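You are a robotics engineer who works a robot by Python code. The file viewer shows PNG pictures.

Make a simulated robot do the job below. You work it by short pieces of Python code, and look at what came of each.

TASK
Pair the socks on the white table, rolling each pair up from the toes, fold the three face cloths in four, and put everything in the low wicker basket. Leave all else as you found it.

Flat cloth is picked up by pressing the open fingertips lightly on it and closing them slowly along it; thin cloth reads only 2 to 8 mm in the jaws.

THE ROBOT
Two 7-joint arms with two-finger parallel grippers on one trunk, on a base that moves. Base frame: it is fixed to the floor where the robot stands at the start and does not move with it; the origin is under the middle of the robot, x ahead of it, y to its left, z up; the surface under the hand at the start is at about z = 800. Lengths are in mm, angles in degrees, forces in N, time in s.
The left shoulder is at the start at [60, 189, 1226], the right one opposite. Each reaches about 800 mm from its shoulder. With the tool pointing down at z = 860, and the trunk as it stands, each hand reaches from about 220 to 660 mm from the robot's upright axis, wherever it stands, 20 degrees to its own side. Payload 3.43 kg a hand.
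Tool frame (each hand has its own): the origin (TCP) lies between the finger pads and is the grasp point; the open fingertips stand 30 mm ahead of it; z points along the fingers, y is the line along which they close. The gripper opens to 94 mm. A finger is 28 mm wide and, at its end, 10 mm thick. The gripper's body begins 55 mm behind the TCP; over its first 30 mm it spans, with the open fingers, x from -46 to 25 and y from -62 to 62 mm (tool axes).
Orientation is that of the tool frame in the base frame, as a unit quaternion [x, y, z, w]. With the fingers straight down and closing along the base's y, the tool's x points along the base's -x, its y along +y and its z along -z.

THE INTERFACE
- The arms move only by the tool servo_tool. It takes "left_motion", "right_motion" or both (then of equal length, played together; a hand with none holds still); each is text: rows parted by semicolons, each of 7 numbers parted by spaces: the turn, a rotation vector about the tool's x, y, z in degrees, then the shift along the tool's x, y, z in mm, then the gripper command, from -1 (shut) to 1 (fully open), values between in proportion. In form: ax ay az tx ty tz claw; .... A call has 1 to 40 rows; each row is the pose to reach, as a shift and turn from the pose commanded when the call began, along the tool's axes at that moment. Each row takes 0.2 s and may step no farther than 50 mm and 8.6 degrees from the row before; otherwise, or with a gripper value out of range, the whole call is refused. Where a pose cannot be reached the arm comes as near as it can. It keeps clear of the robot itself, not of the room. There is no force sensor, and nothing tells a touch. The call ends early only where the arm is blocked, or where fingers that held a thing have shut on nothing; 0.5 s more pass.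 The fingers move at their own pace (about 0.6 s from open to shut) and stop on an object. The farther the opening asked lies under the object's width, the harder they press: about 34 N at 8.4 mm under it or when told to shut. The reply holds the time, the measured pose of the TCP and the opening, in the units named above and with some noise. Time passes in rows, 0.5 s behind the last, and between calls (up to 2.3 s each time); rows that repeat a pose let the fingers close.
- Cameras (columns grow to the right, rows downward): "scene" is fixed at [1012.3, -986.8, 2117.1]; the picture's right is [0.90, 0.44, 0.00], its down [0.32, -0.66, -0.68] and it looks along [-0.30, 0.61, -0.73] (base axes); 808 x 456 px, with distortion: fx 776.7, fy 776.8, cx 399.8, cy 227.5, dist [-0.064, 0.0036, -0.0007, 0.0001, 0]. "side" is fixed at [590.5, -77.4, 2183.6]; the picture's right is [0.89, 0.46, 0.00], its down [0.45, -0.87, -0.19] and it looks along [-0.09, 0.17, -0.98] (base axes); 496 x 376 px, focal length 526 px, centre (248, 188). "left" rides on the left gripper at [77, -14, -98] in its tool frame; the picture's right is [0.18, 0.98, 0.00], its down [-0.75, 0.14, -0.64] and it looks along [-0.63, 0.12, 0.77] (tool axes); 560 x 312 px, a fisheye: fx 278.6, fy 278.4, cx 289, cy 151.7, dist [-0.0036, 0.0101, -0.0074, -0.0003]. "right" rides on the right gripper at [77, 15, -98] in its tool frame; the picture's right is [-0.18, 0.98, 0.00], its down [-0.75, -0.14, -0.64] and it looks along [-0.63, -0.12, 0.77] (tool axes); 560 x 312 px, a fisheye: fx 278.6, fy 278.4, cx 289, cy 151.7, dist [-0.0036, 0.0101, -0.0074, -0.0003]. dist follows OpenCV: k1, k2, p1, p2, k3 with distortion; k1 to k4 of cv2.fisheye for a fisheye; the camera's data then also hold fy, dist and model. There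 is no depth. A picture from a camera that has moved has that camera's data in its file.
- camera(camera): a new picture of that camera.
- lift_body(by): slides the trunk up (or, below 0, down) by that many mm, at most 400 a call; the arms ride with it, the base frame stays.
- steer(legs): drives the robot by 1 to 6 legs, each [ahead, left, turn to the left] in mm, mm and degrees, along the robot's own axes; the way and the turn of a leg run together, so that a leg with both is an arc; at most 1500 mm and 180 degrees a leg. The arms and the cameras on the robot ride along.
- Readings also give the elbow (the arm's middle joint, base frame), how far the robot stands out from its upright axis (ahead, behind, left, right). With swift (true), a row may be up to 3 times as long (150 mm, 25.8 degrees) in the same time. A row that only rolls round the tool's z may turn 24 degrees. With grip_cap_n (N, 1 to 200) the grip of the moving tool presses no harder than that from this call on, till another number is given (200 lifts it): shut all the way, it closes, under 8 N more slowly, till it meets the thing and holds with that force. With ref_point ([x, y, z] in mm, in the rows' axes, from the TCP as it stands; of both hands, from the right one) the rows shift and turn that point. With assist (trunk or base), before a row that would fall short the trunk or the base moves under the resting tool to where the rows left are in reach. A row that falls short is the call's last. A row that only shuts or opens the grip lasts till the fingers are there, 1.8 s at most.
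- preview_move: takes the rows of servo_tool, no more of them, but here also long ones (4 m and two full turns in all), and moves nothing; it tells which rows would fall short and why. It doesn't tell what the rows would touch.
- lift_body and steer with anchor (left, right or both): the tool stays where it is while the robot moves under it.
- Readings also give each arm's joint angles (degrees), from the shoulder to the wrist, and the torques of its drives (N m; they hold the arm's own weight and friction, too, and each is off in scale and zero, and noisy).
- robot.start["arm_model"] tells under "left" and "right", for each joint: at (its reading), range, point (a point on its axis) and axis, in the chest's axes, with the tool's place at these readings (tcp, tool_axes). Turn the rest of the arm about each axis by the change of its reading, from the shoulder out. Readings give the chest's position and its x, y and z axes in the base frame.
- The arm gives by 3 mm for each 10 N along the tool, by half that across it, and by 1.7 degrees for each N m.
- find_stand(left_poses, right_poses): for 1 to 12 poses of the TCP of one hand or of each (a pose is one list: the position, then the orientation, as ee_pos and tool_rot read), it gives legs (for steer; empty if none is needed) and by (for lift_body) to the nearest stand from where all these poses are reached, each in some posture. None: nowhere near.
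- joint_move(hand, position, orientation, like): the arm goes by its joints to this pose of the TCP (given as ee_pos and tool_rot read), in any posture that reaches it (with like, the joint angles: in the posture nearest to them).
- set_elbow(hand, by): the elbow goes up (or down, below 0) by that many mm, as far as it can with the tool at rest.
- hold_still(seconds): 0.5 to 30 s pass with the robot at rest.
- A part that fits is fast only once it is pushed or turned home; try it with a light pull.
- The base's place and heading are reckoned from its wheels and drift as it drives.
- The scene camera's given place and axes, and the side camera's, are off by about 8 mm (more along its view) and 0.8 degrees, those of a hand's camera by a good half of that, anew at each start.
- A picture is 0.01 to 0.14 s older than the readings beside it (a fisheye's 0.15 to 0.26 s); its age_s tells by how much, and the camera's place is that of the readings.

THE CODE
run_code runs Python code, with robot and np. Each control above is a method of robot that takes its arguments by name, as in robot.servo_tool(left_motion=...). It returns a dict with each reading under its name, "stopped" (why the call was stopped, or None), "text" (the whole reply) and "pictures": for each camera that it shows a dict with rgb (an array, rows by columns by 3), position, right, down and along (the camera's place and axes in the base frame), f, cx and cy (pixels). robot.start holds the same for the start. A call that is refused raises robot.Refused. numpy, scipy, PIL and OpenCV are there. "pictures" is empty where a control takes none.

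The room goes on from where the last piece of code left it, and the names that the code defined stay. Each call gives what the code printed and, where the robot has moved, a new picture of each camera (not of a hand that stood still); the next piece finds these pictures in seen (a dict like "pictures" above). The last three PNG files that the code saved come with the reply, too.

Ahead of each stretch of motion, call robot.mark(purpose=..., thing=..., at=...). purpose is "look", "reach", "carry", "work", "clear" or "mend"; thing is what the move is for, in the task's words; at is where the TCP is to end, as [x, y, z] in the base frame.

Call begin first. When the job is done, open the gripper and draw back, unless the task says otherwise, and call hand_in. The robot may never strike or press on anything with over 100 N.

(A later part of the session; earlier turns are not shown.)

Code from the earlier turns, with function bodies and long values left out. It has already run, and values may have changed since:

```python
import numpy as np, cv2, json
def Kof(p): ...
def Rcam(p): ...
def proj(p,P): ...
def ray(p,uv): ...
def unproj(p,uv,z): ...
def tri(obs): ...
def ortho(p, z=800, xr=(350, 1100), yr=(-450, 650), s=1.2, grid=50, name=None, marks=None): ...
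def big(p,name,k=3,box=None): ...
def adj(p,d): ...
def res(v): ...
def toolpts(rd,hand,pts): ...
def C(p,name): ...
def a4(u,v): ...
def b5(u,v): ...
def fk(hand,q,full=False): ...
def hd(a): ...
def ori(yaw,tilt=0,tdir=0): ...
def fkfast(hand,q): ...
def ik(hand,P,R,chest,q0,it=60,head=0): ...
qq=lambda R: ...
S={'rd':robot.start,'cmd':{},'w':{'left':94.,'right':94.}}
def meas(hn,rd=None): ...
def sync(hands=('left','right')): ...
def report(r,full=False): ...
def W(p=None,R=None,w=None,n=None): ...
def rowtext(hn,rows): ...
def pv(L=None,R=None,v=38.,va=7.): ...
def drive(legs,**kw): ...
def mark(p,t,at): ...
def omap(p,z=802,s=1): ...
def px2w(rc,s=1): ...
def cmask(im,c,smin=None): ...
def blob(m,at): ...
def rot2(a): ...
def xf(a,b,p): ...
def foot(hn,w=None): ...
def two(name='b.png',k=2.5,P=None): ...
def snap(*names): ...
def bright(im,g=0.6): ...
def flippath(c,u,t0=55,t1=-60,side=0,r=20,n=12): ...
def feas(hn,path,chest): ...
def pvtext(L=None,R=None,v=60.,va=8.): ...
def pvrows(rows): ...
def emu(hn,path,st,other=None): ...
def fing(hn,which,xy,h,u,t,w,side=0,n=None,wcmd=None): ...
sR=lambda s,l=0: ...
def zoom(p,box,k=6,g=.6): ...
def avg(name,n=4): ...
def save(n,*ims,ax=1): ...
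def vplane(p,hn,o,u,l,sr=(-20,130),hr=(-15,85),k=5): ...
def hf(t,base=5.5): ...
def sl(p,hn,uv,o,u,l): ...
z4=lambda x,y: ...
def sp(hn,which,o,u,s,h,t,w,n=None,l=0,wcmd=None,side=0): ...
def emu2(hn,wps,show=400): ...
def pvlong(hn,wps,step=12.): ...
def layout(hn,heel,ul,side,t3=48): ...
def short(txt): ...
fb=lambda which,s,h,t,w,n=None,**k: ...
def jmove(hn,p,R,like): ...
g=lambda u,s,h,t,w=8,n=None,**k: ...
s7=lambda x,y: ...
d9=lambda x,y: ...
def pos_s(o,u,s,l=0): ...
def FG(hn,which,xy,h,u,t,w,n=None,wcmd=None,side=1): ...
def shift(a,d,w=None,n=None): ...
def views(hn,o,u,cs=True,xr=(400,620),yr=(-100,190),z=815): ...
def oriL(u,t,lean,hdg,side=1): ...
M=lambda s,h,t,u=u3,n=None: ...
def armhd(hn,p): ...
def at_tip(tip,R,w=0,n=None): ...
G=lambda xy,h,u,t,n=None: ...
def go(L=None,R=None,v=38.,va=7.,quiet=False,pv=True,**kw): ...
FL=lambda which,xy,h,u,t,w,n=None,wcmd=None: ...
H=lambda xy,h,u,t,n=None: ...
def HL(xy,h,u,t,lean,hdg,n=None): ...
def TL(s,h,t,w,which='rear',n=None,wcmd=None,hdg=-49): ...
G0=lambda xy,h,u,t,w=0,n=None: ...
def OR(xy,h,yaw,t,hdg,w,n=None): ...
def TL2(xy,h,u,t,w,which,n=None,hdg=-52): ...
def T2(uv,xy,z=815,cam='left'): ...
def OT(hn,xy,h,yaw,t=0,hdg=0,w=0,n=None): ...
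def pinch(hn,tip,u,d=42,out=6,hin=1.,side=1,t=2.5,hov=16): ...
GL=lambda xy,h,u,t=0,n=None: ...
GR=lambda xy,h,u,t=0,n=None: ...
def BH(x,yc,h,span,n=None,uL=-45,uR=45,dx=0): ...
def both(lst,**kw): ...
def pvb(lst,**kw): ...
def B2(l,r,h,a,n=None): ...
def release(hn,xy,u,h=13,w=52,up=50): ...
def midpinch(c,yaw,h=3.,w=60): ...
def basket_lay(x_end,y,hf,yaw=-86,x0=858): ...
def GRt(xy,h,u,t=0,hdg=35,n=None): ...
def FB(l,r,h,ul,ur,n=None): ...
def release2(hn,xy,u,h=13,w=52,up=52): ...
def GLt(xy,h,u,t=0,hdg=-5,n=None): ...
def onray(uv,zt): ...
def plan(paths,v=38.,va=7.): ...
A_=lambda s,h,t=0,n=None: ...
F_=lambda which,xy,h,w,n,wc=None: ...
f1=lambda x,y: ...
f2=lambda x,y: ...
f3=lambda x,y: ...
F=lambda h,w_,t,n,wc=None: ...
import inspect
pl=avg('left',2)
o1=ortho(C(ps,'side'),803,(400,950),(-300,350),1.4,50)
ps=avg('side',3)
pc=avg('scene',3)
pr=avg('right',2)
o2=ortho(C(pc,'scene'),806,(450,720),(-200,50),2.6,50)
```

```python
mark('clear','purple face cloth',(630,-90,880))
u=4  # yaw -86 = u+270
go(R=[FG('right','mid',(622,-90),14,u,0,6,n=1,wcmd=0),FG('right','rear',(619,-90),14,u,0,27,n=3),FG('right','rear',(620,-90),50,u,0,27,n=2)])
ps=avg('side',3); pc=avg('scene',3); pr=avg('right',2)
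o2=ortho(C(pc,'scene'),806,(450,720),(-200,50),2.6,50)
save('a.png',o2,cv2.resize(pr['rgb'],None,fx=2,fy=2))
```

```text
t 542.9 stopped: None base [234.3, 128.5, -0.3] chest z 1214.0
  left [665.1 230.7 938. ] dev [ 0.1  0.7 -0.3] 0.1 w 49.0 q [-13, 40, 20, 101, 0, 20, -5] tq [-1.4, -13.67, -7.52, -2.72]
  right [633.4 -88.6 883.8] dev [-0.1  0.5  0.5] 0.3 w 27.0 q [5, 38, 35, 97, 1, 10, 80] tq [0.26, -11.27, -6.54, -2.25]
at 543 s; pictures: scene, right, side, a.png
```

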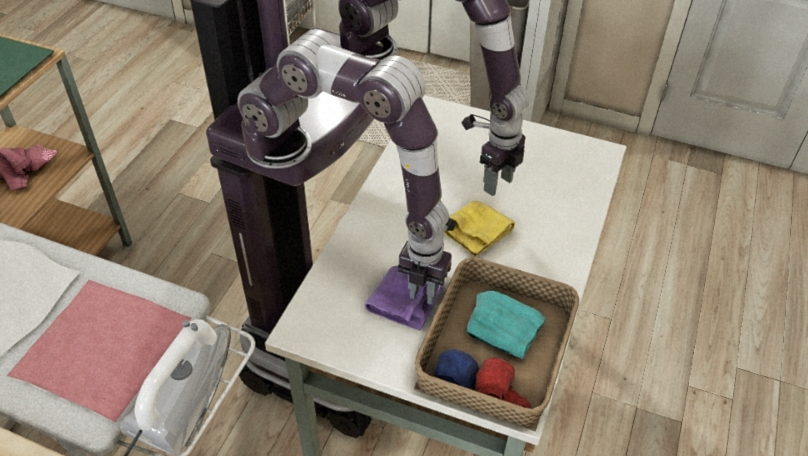

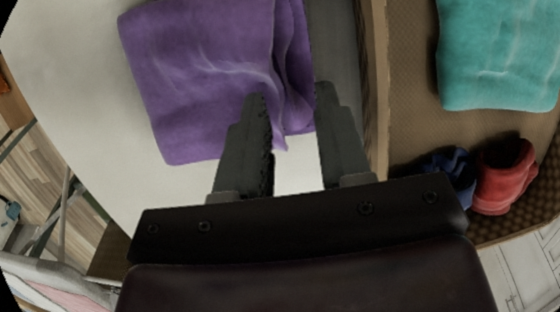

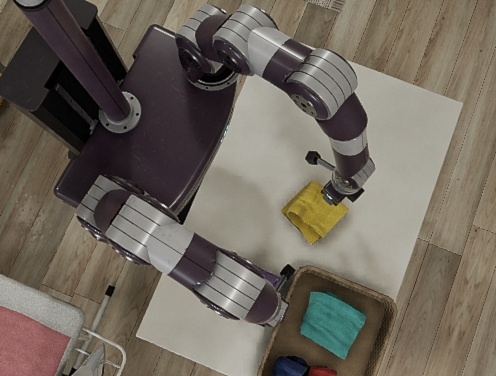

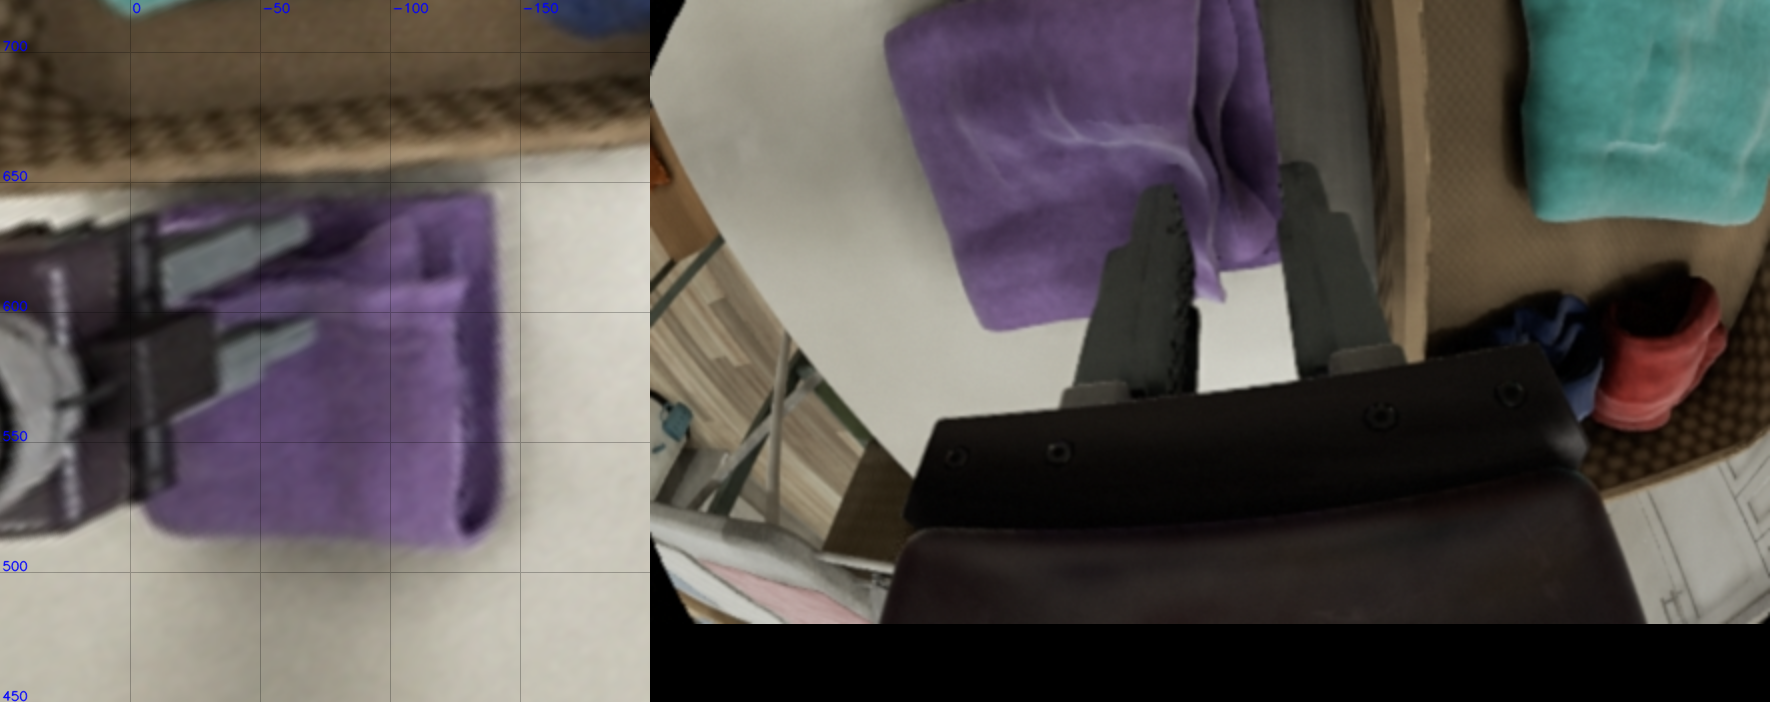

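```python
mark('work','purple face cloth',(590,-76,843))
go(R=[FG('right','rear',(575,-80),42,u,0,27,n=2),FG('right','rear',(562,-76),20,u,0,30,n=2),FG('right','rear',(562,-76),11.5,u,0,34,n=2),FG('right','rear',(562,-76),11,u,0,58,n=3)])
mark('carry','purple face cloth',(588,-206,843))
go(R=[FG('right','rear',(561,-86),10,u,0,58,n=1),FG('right','rear',(559,-196),10,u,0,58,n=4),FG('right','rear',(559,-206),10,u,0,58,n=1)])
ps=avg('side',3); pc=avg('scene',3); pr=avg('right',2)
o2=ortho(C(pc,'scene'),806,(450,720),(-320,0),2.4,50)
save('a.png',o2,cv2.resize(pr['rgb'],None,fx=2,fy=2))
```

```text
t 545.0 stopped: None base [234.2, 128.5, -0.3] chest z 1214.7
  left [665.1 230.9 937.9] dev [ 0.1  0.9 -0.4] 0.2 w 49.0 q [-13, 39, 21, 100, 0, 20, -5] tq [-1.66, -13.87, -7.28, -2.53]
  right [590.4 -73.6 846.9] dev [-0.5  0.4  2.6] 0.3 w 57.1 q [3, 43, 38, 101, 0, -1, 82] tq [0.18, -9.91, -5.65, -1.98]
t 546.5 stopped: None base [234.3, 128.5, -0.3] chest z 1214.4
  left [665.  231.2 938.1] dev [ 0.   1.2 -0.2] 0.2 w 49.0 q [-13, 41, 18, 102, 0, 19, -5] tq [-1.63, -14.09, -7.22, -2.47]
  right [ 588.9 -202.5  846. ] dev [1.  1.5 2.7] 0.1 w 57.4 q [26, 41, 43, 90, 1, 6, 59] tq [1.22, -9.98, -4.58, -1.58]
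at 547 s; pictures: scene, right, side, a.png
```

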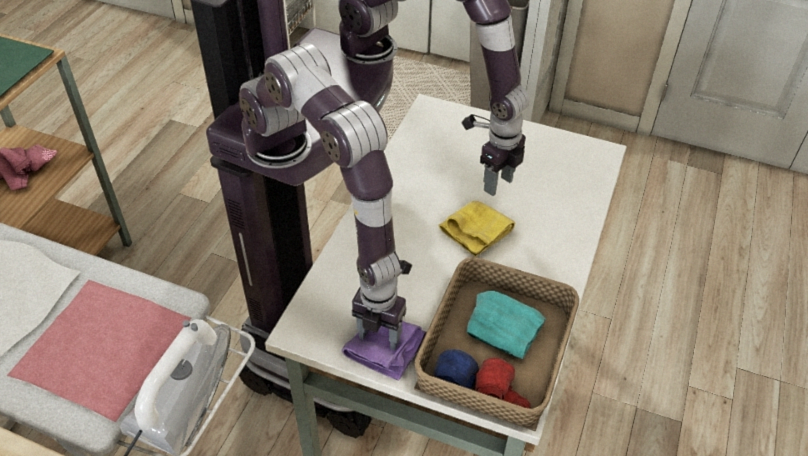

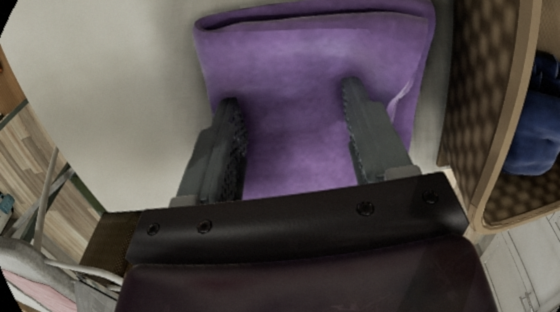

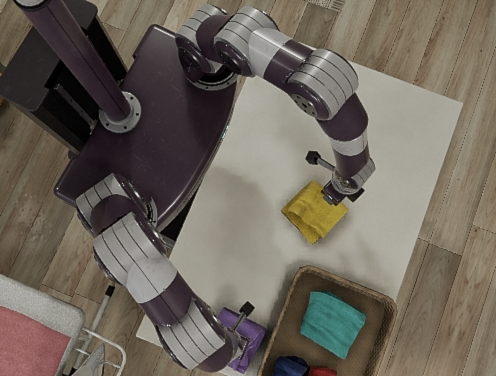

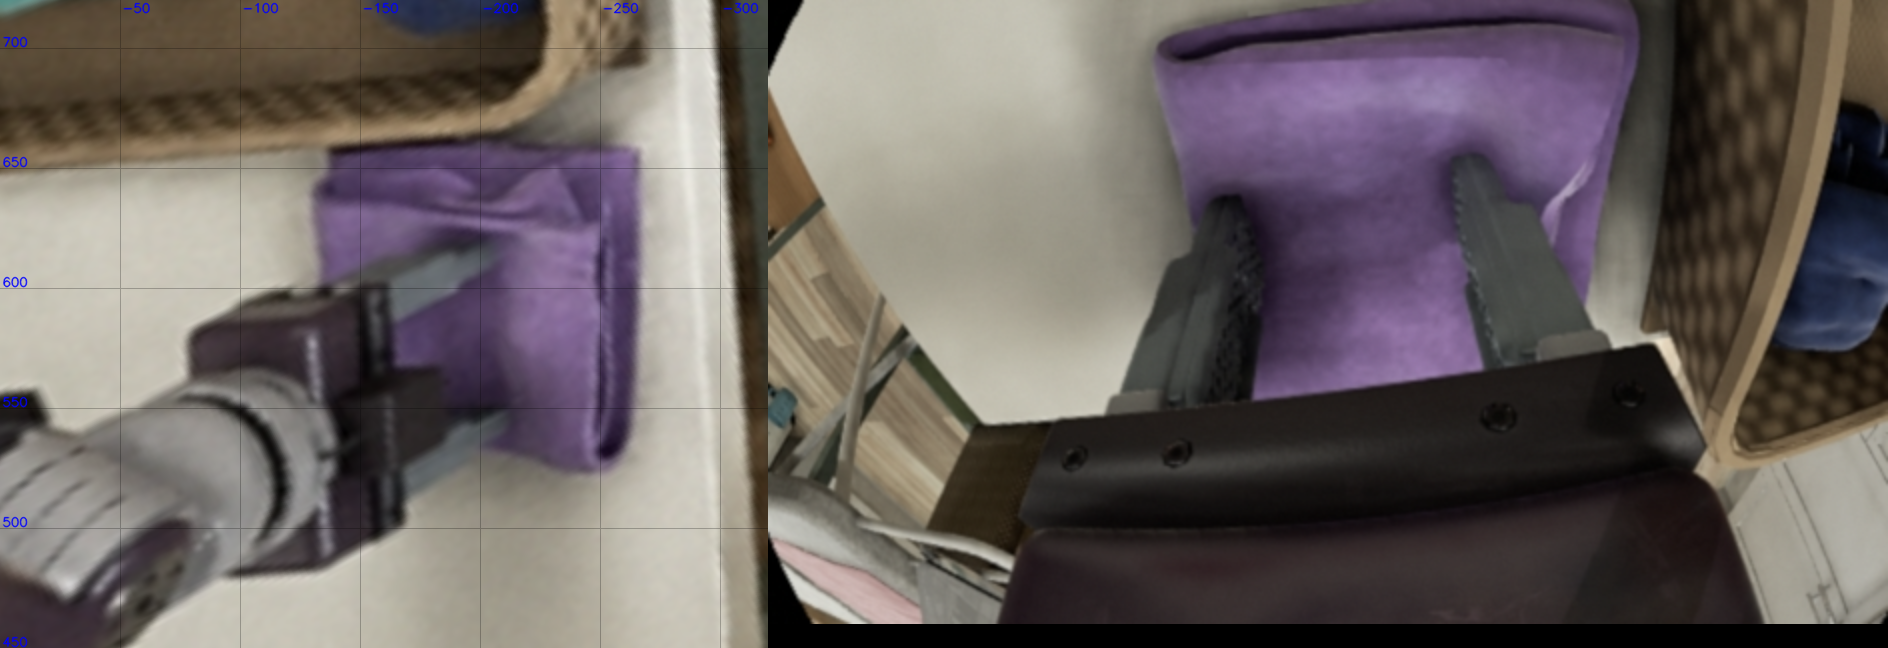

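```python
import linecache
ks=[k for k in linecache.cache if str(k).startswith('code')]
ks=sorted(ks,key=lambda k:int(k[4:]))
print(len(ks),ks[-3:])
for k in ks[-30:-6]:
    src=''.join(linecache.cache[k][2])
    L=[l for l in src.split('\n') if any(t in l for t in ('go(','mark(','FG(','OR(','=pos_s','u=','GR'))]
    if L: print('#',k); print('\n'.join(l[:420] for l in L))
```

```text
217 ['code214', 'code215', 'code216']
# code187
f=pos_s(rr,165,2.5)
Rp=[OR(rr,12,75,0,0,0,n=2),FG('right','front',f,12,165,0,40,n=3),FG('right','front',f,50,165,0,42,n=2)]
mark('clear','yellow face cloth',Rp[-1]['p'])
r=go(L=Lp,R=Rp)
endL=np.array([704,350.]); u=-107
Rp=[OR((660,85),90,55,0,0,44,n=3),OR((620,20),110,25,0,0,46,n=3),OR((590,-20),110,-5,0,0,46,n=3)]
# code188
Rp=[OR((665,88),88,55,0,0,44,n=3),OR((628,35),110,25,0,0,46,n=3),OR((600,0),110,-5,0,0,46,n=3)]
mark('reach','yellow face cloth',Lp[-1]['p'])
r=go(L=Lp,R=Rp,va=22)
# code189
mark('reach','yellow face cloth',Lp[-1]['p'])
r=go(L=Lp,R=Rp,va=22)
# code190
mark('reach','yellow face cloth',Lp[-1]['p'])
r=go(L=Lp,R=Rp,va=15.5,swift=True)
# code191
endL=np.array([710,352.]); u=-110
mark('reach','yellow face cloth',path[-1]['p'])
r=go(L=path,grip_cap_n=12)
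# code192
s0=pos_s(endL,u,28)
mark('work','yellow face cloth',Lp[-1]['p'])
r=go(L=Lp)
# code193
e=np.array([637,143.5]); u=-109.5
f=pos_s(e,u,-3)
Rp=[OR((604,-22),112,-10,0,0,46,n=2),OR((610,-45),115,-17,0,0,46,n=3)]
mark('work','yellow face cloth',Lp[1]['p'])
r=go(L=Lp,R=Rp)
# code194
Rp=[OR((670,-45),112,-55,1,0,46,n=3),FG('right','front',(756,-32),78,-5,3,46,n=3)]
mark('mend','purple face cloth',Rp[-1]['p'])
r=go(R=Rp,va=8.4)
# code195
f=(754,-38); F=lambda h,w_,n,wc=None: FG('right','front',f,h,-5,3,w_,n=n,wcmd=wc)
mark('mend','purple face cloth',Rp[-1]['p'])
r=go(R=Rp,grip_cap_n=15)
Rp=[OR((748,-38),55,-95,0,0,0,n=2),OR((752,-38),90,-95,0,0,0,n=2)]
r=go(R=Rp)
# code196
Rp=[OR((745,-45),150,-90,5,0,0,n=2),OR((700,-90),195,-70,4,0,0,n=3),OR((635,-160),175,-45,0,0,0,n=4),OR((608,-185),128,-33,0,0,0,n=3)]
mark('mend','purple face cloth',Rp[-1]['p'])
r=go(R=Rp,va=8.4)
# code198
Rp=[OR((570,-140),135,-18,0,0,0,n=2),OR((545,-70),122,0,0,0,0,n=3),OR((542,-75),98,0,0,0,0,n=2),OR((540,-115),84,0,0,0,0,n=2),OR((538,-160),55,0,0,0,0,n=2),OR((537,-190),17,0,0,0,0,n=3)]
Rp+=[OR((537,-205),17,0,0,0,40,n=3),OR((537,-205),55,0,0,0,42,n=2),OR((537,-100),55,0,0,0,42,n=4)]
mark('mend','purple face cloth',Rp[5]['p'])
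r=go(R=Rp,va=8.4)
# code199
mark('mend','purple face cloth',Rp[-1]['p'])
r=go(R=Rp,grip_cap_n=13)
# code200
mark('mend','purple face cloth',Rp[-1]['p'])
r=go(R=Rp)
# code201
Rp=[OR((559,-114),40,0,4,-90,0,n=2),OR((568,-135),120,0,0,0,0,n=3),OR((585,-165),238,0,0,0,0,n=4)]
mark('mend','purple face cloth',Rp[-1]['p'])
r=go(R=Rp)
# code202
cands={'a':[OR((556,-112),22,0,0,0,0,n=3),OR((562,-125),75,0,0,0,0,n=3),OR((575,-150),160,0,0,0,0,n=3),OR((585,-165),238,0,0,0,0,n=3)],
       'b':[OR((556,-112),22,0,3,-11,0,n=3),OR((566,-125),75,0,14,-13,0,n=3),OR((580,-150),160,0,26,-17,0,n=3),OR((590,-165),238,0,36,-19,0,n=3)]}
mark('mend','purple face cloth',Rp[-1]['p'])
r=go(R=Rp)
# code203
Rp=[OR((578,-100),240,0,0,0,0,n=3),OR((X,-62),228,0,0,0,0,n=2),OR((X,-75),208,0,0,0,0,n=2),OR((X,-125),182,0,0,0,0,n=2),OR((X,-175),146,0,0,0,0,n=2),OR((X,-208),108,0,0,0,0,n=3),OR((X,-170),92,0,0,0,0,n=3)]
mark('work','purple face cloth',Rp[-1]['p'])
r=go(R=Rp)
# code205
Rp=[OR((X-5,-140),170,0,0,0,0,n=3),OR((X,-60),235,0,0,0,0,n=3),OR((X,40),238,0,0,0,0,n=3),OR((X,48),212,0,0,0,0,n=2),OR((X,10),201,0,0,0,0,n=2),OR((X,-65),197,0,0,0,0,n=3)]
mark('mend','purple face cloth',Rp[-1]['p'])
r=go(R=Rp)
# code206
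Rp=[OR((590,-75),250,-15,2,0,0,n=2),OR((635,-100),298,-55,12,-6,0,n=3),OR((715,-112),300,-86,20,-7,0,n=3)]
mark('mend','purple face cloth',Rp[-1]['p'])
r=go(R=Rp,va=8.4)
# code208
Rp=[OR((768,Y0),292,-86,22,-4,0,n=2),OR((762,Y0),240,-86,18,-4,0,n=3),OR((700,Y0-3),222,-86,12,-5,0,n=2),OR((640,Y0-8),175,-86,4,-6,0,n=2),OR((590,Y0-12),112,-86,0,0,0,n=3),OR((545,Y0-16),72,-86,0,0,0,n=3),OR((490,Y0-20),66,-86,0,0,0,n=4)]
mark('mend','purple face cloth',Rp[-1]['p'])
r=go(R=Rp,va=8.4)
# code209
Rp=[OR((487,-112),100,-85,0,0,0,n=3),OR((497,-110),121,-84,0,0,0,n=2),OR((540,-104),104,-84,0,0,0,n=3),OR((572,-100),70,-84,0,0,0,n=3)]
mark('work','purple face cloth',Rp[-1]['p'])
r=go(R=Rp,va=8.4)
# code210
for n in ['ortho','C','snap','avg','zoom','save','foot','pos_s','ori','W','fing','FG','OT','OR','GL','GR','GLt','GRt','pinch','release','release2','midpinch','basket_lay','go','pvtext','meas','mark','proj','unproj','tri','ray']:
at 547 s; pictures: none, as the robot has not moved
```

```python
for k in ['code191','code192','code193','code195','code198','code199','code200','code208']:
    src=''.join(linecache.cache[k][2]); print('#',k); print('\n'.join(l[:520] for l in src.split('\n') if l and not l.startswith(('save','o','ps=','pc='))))
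ps=avg('side',6); pc=avg('scene',6)
o1=ortho(C(ps,'side'),815,(660,920),(-180,70),3.4,50)
o2=ortho(C(pc,'scene'),815,(660,920),(-180,70),3.4,50)
save('a.png',o1,o2)
```

```text
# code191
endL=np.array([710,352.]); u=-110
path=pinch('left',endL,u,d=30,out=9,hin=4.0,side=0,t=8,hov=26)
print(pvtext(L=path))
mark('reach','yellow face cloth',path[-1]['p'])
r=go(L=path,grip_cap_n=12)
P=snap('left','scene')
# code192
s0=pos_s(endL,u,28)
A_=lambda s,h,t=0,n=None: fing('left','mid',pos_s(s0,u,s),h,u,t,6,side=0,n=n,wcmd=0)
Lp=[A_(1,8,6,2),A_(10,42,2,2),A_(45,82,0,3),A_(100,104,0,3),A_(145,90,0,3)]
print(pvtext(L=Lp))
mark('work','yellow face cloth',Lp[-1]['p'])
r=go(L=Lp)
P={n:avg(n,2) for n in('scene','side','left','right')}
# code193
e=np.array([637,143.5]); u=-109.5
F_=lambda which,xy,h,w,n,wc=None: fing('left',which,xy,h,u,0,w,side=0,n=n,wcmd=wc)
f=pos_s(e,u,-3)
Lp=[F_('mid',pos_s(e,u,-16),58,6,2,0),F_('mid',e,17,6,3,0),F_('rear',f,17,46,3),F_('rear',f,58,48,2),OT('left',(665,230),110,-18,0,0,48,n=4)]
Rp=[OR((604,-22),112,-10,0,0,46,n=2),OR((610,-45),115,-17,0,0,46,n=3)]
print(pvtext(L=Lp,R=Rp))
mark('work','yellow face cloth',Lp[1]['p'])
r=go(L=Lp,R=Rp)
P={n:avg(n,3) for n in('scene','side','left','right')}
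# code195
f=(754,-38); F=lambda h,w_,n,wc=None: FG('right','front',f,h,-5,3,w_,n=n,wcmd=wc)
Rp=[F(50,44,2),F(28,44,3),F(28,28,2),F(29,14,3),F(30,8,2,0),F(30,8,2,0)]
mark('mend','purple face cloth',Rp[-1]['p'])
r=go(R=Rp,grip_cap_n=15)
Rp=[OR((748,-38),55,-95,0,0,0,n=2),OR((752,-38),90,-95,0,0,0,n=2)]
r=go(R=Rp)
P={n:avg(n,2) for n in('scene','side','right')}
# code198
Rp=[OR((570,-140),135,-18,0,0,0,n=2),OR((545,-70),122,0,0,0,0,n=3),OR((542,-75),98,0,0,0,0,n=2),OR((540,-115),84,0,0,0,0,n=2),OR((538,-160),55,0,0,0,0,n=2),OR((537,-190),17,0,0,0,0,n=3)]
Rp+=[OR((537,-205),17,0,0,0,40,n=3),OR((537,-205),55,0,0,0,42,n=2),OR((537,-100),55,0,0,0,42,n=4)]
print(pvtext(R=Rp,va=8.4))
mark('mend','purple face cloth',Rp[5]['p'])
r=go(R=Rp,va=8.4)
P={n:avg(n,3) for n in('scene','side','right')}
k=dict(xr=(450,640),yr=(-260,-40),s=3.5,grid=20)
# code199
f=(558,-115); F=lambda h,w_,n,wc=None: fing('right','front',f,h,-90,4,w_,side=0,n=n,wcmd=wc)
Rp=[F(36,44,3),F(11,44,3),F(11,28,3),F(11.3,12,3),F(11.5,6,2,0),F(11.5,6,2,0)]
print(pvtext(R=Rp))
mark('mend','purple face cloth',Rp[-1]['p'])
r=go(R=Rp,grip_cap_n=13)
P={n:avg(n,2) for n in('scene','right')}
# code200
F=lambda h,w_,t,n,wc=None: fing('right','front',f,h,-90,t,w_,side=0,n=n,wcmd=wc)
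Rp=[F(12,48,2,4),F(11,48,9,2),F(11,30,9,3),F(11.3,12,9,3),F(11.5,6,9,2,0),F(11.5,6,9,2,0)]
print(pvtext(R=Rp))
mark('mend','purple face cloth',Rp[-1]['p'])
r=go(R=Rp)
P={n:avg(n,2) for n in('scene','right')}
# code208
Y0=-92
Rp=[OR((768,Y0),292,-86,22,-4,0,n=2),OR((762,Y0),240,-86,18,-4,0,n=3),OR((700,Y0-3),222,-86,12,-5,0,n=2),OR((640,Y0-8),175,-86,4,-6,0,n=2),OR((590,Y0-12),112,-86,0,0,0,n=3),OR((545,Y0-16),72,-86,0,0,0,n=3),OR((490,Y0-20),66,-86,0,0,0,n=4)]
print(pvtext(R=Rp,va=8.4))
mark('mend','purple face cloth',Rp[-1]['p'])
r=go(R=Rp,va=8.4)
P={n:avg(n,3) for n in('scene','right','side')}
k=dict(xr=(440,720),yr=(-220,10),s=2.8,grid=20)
at 547 s; pictures: a.png
```

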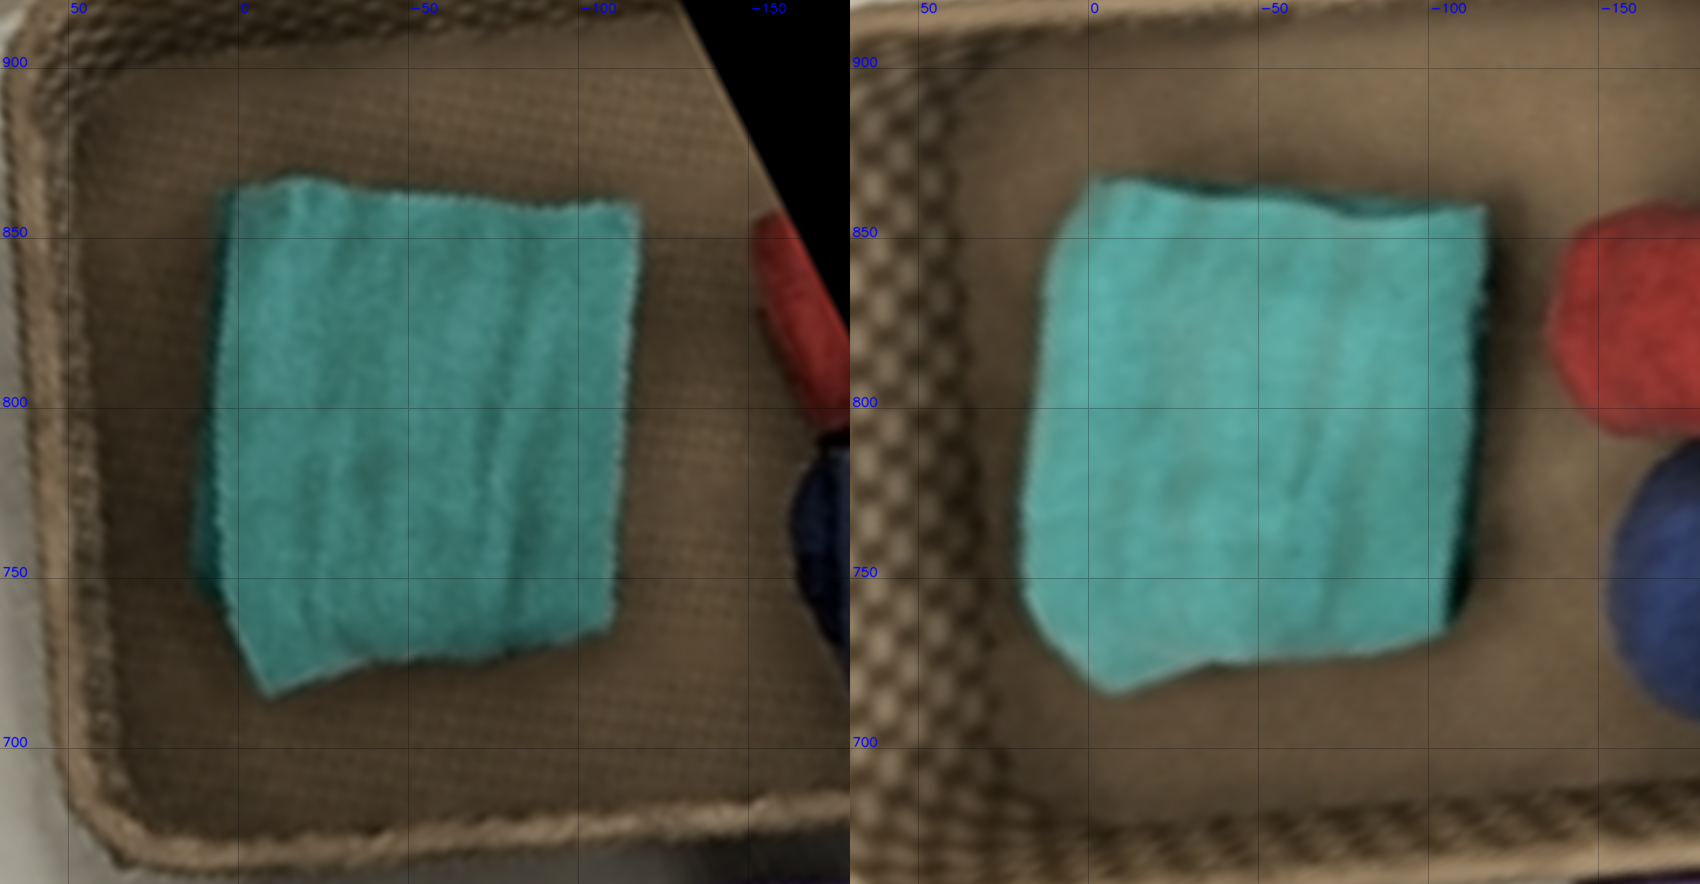

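```python
f=(765,-56); ut=2
F=lambda h,w_,n,wc=None: FG('right','front',f,h,ut,6,w_,n=n,wcmd=wc)
Rp=[FG('right','rear',(560,-204),40,4,0,58,n=2),OR((625,-160),88,-86,0,0,52,n=3),OR((700,-90),96,-87,3,0,46,n=3),F(84,44,2),F(50,44,2)]
print(pvtext(R=Rp))
mark('mend','teal face cloth',Rp[-1]['p'])
go(R=Rp)
P={n:avg(n,3) for n in('scene','right','side')}
o1=ortho(C(P['side'],'side'),812,(480,720),(-300,-80),3,50)
o2=ortho(C(P['scene'],'scene'),812,(480,720),(-300,-80),3,50)
save('a.png',o1,o2)
im=cv2.resize(P['right']['rgb'],None,fx=2.5,fy=2.5)
for q in proj(P['right'],[[765,-56,820],[765,-42,820],[765,-70,820],[721,-57,814],[721,-43,814],[721,-71,814]]): cv2.circle(im,(int(q[0]*2.5),int(q[1]*2.5)),3,(255,0,0),-1)
save('b.png',im)
```

```text
(12 rows) every row is in reach
t 549.5 stopped: None base [234.3, 128.5, -0.3] chest z 1214.0
  left [665.1 230.9 938.1] dev [ 0.1  0.9 -0.2] 0.1 w 49.0 q [-13, 41, 18, 102, 0, 19, -5] tq [-1.29, -14.15, -7.04, -2.58]
  right [740.3 -56.8 881.1] dev [0.3 0.1 0.3] 0.2 w 45.2 q [0, 47, 32, 75, 0, 19, 88] tq [0.3, -14.97, -8.09, -3.13]
at 550 s; pictures: scene, right, side, a.png, b.png
```

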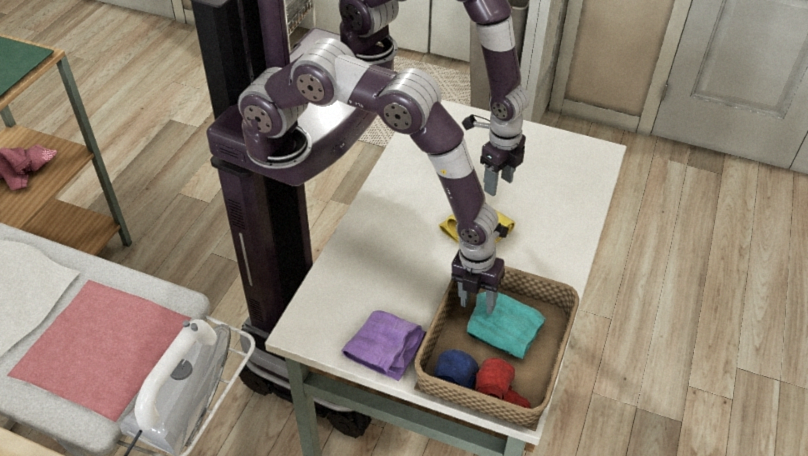

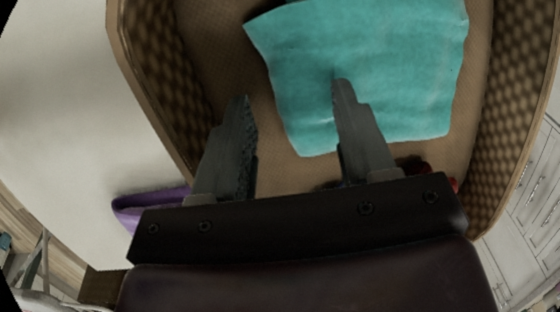

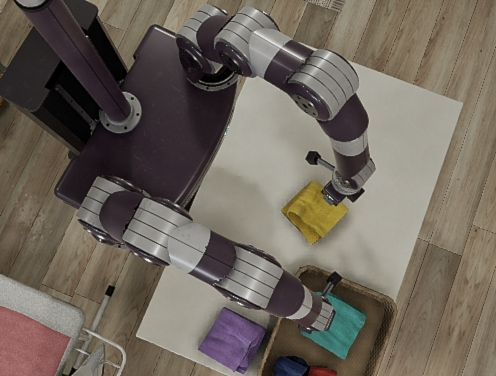

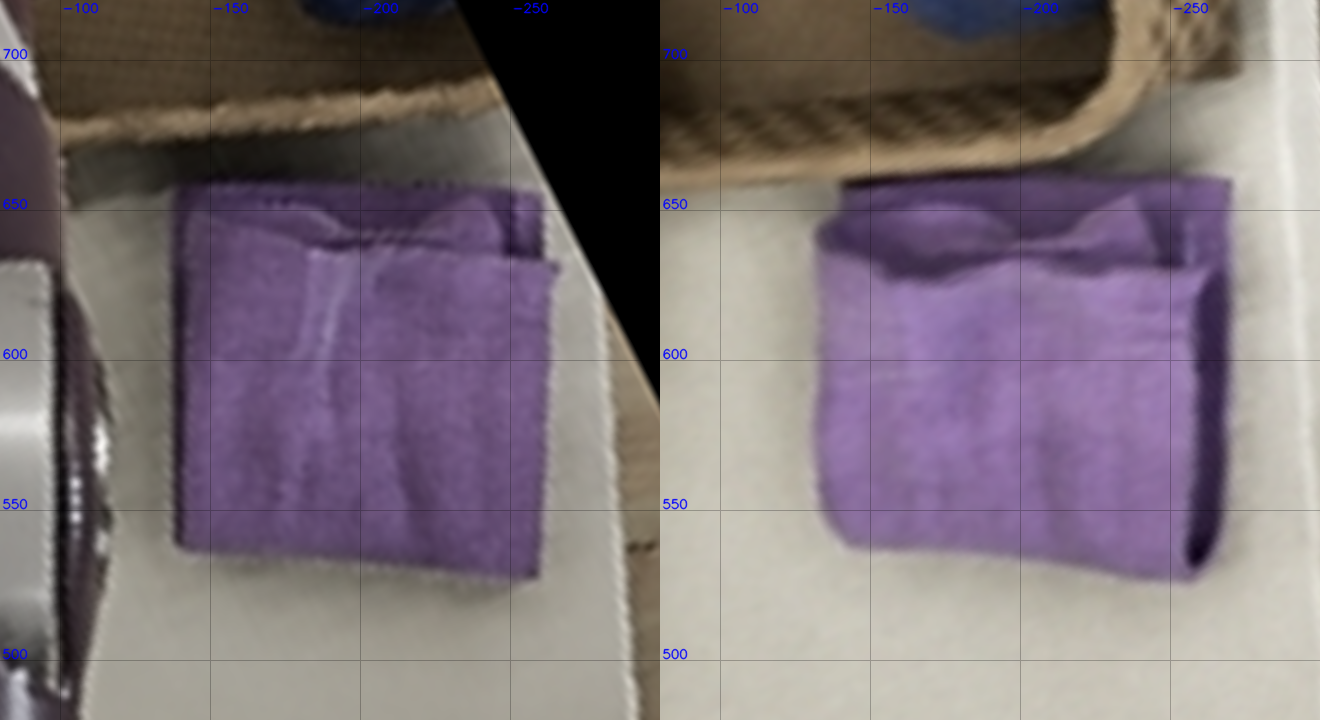

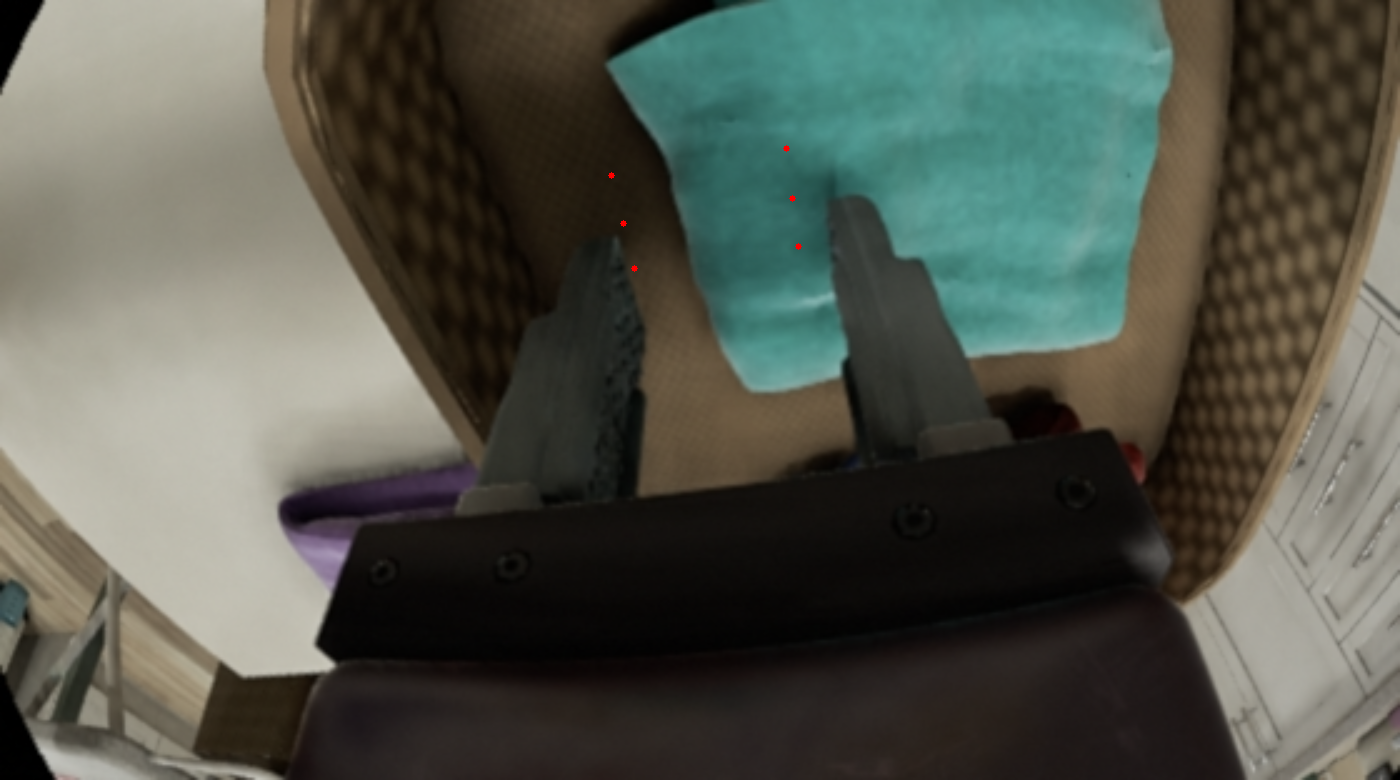

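```python
Rp=[F(18,44,3),F(18,28,2),F(18.5,14,3),F(19,8,2,0),F(19,8,2,0)]
mark('mend','teal face cloth',Rp[-1]['p'])
go(R=Rp,grip_cap_n=14)
Rp=[OR((760,-56),45,-88,5,0,0,n=2),OR((758,-55),95,-88,5,0,0,n=2),OR((742,-53),132,-88,5,0,0,n=2)]
go(R=Rp)
P={n:avg(n,3) for n in('scene','right','left')}
save('a.png',zoom(P['scene'],(430,210,590,370),5,.7),zoom(P['left'],(0,120,200,312),4,.7))
```

```text
t 552.6 stopped: None base [234.3, 128.5, -0.3] chest z 1214.1
  left [664.8 231.2 938.2] dev [-0.2  1.2 -0.1] 0.2 w 49.0 q [-13, 41, 18, 102, 0, 19, -5] tq [-1.69, -14.0, -7.14, -2.44]
  right [758.2 -55.  853.7] dev [0.3 1.2 2. ] 0.3 w 10.4 q [0, 55, 30, 68, 0, 21, 88] tq [1.34, -12.72, -7.33, -3.72]
t 554.2 stopped: None base [234.3, 128.5, -0.3] chest z 1214.0
  left [665.1 230.9 938.2] dev [ 0.1  0.9 -0.1] 0.1 w 49.0 q [-13, 41, 18, 102, 0, 19, -5] tq [-1.49, -13.64, -7.34, -2.71]
  right [739.5 -53.3 965.2] dev [ 0.1 -0.3  0. ] 0.2 w 7.8 q [-1, 36, 30, 82, 0, 28, 89] tq [0.52, -13.57, -9.03, -4.27]
at 555 s; pictures: scene, right, side, a.png
```

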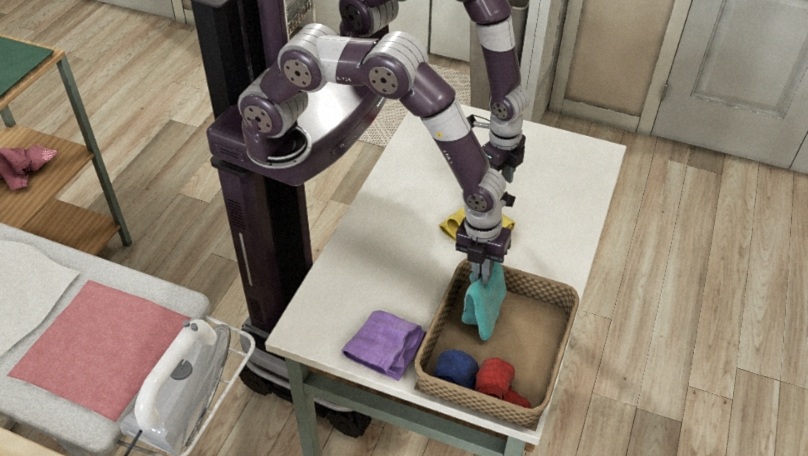

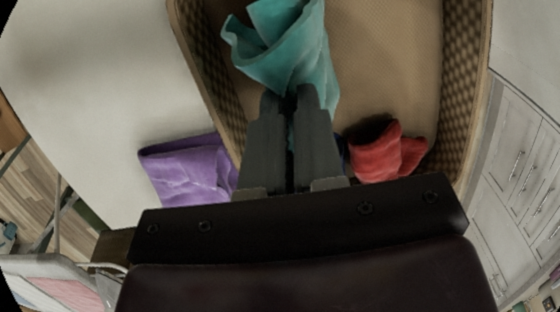

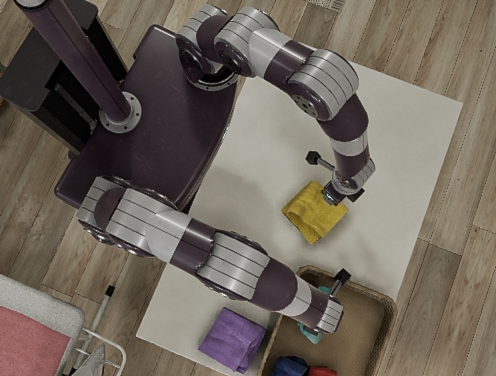

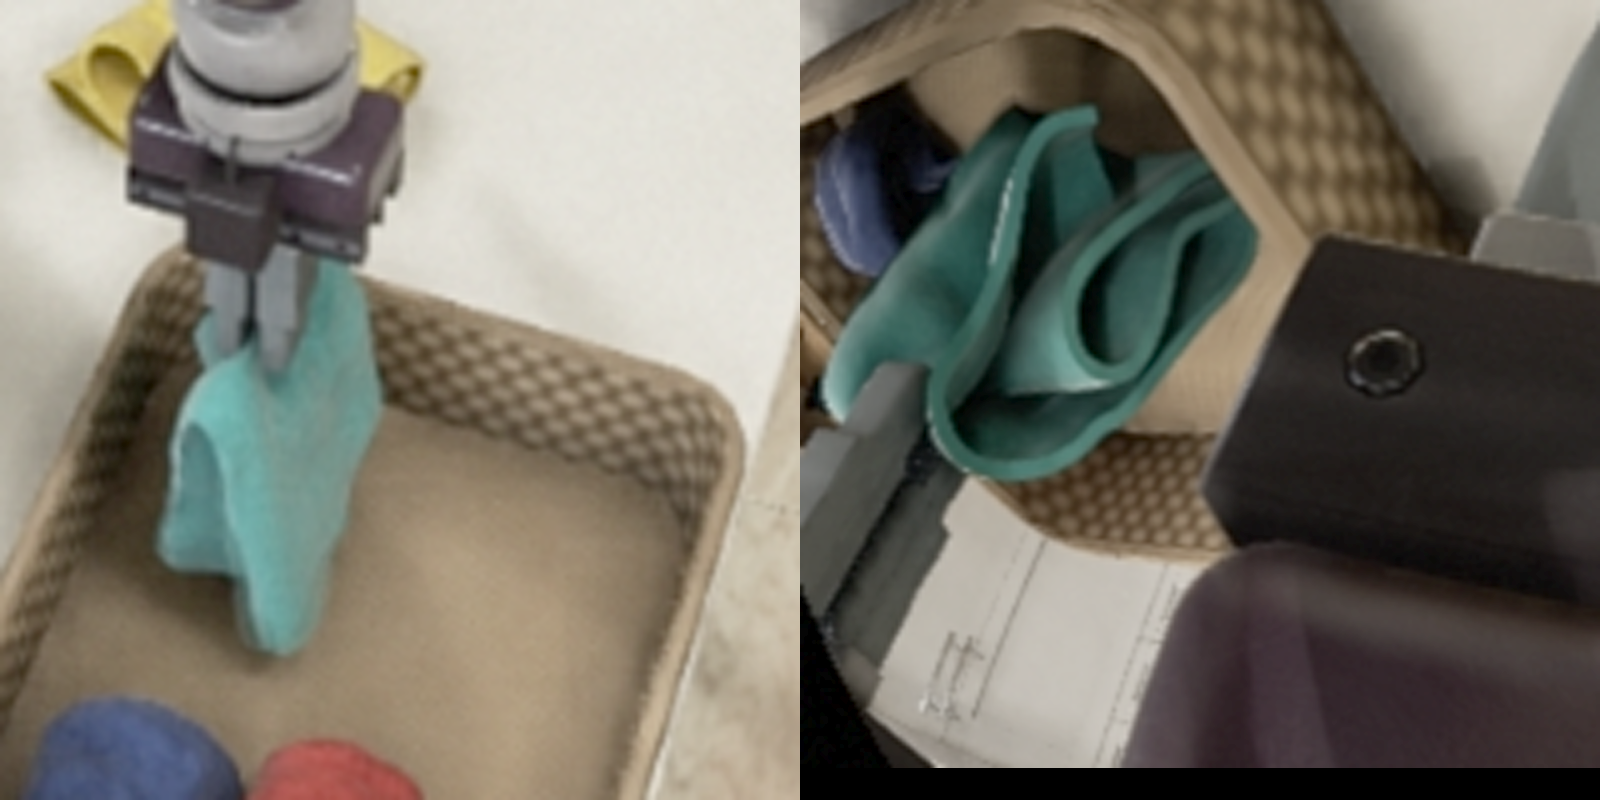

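```python
Rp=[OR((695,-50),126,-88,3,0,0,n=2),OR((630,-47),102,-88,0,0,0,n=2),OR((565,-45),66,-88,0,0,0,n=3),OR((515,-45),34,-88,0,0,0,n=2),OR((485,-45),18,-88,0,0,0,n=2)]
print(pvtext(R=Rp))
mark('mend','teal face cloth',Rp[-1]['p'])
go(R=Rp)
P={n:avg(n,3) for n in('scene','right','side')}
o2=ortho(C(P['scene'],'scene'),810,(420,700),(-160,80),2.6,50)
save('a.png',o2,cv2.resize(P['right']['rgb'],None,fx=2,fy=2))
```

```text
(11 rows) every row is in reach
t 558.0 stopped: None base [234.3, 128.5, -0.3] chest z 1212.2
  left [665.3 231.  938. ] dev [ 0.3  1.  -0.3] 0.1 w 49.0 q [-13, 42, 16, 103, 0, 19, -5] tq [-1.54, -13.57, -7.49, -2.13]
  right [485.7 -44.6 852. ] dev [0.7 0.4 0.7] 0.4 w 7.8 q [-4, 26, 62, 108, 0, -16, 92] tq [0.04, -7.33, -3.37, 0.58]
at 558 s; pictures: scene, right, side, a.png
```

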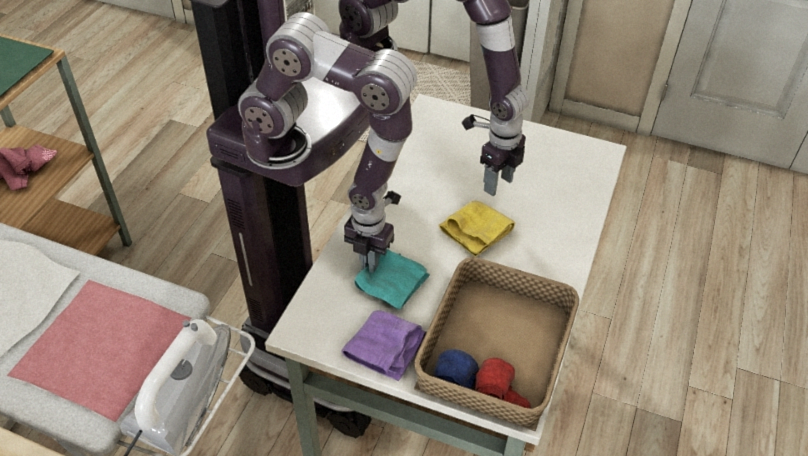

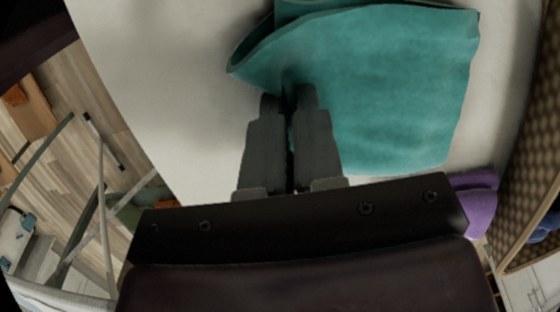

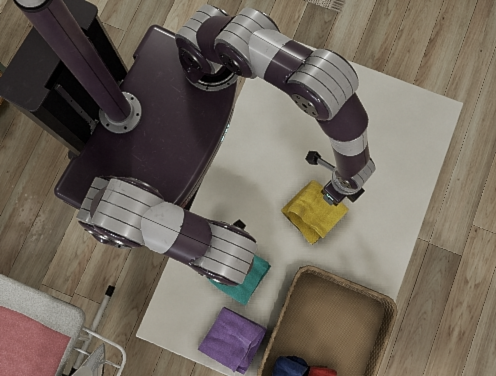

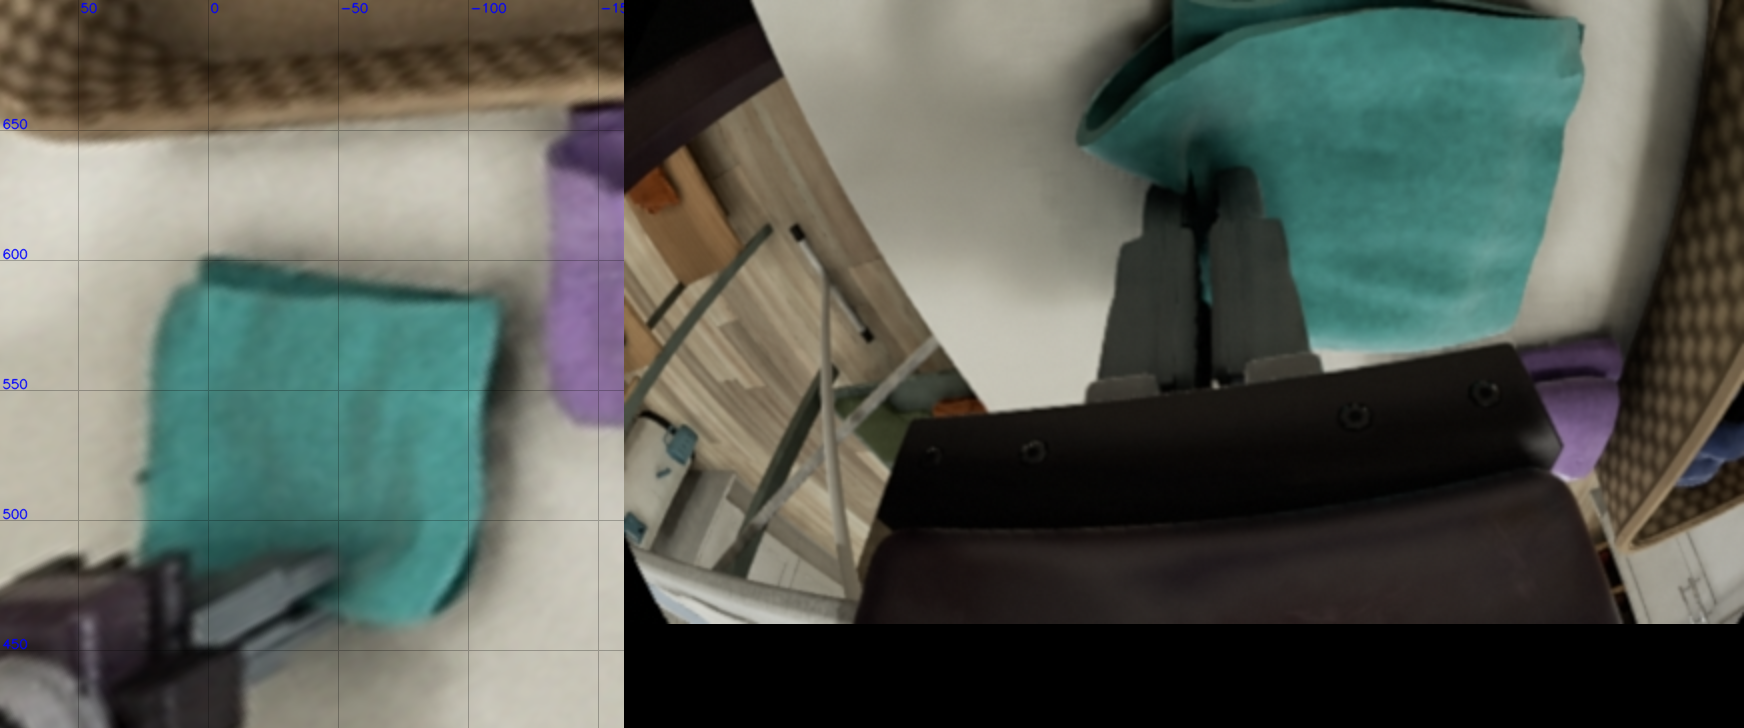

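```python
ui=174; f=(576,-50)
F=lambda h,w_,t,n,wc=None: fing('right','front',f,h,ui,t,w_,side=0,n=n,wcmd=wc)
Rp=[FG('right','front',(489,-45),18,2,0,40,n=3),FG('right','front',(490,-45),52,2,0,42,n=2),OR((550,-48),56,-93,3,174,42,n=2),F(42,42,7,2)]
print(pvtext(R=Rp))
mark('mend','teal face cloth',Rp[-1]['p'])
go(R=Rp)
P={n:avg(n,3) for n in('scene','right','side','left')}
o2=ortho(C(P['scene'],'scene'),810,(420,700),(-160,80),2.6,50)
im=cv2.resize(P['right']['rgb'],None,fx=2,fy=2)
for q in proj(P['right'],[[576,-50,812],[577.5,-36,812],[574.5,-64,812],[618,-54,805],[619.5,-40,805],[616.5,-68,805]]): cv2.circle(im,(int(q[0]*2),int(q[1]*2)),3,(255,0,0),-1)
save('a.png',o2,im)
save('b.png',zoom(P['left'],(0,0,200,140),6,.7))
```

```text
(10 rows) every row is in reach
t 561.0 stopped: None base [234.3, 128.5, -0.3] chest z 1212.0
  left [664.7 230.8 938.3] dev [-0.3  0.8  0. ] 0.2 w 49.0 q [-13, 43, 12, 106, 0, 19, -5] tq [-1.21, -13.66, -7.63, -2.55]
  right [600.7 -52.4 872.8] dev [0.3 0.2 0.3] 0.2 w 42.9 q [-1, 30, 54, 84, 3, 19, 94] tq [0.13, -10.64, -6.37, -2.11]
at 561 s; pictures: scene, right, side, a.png, b.png
```

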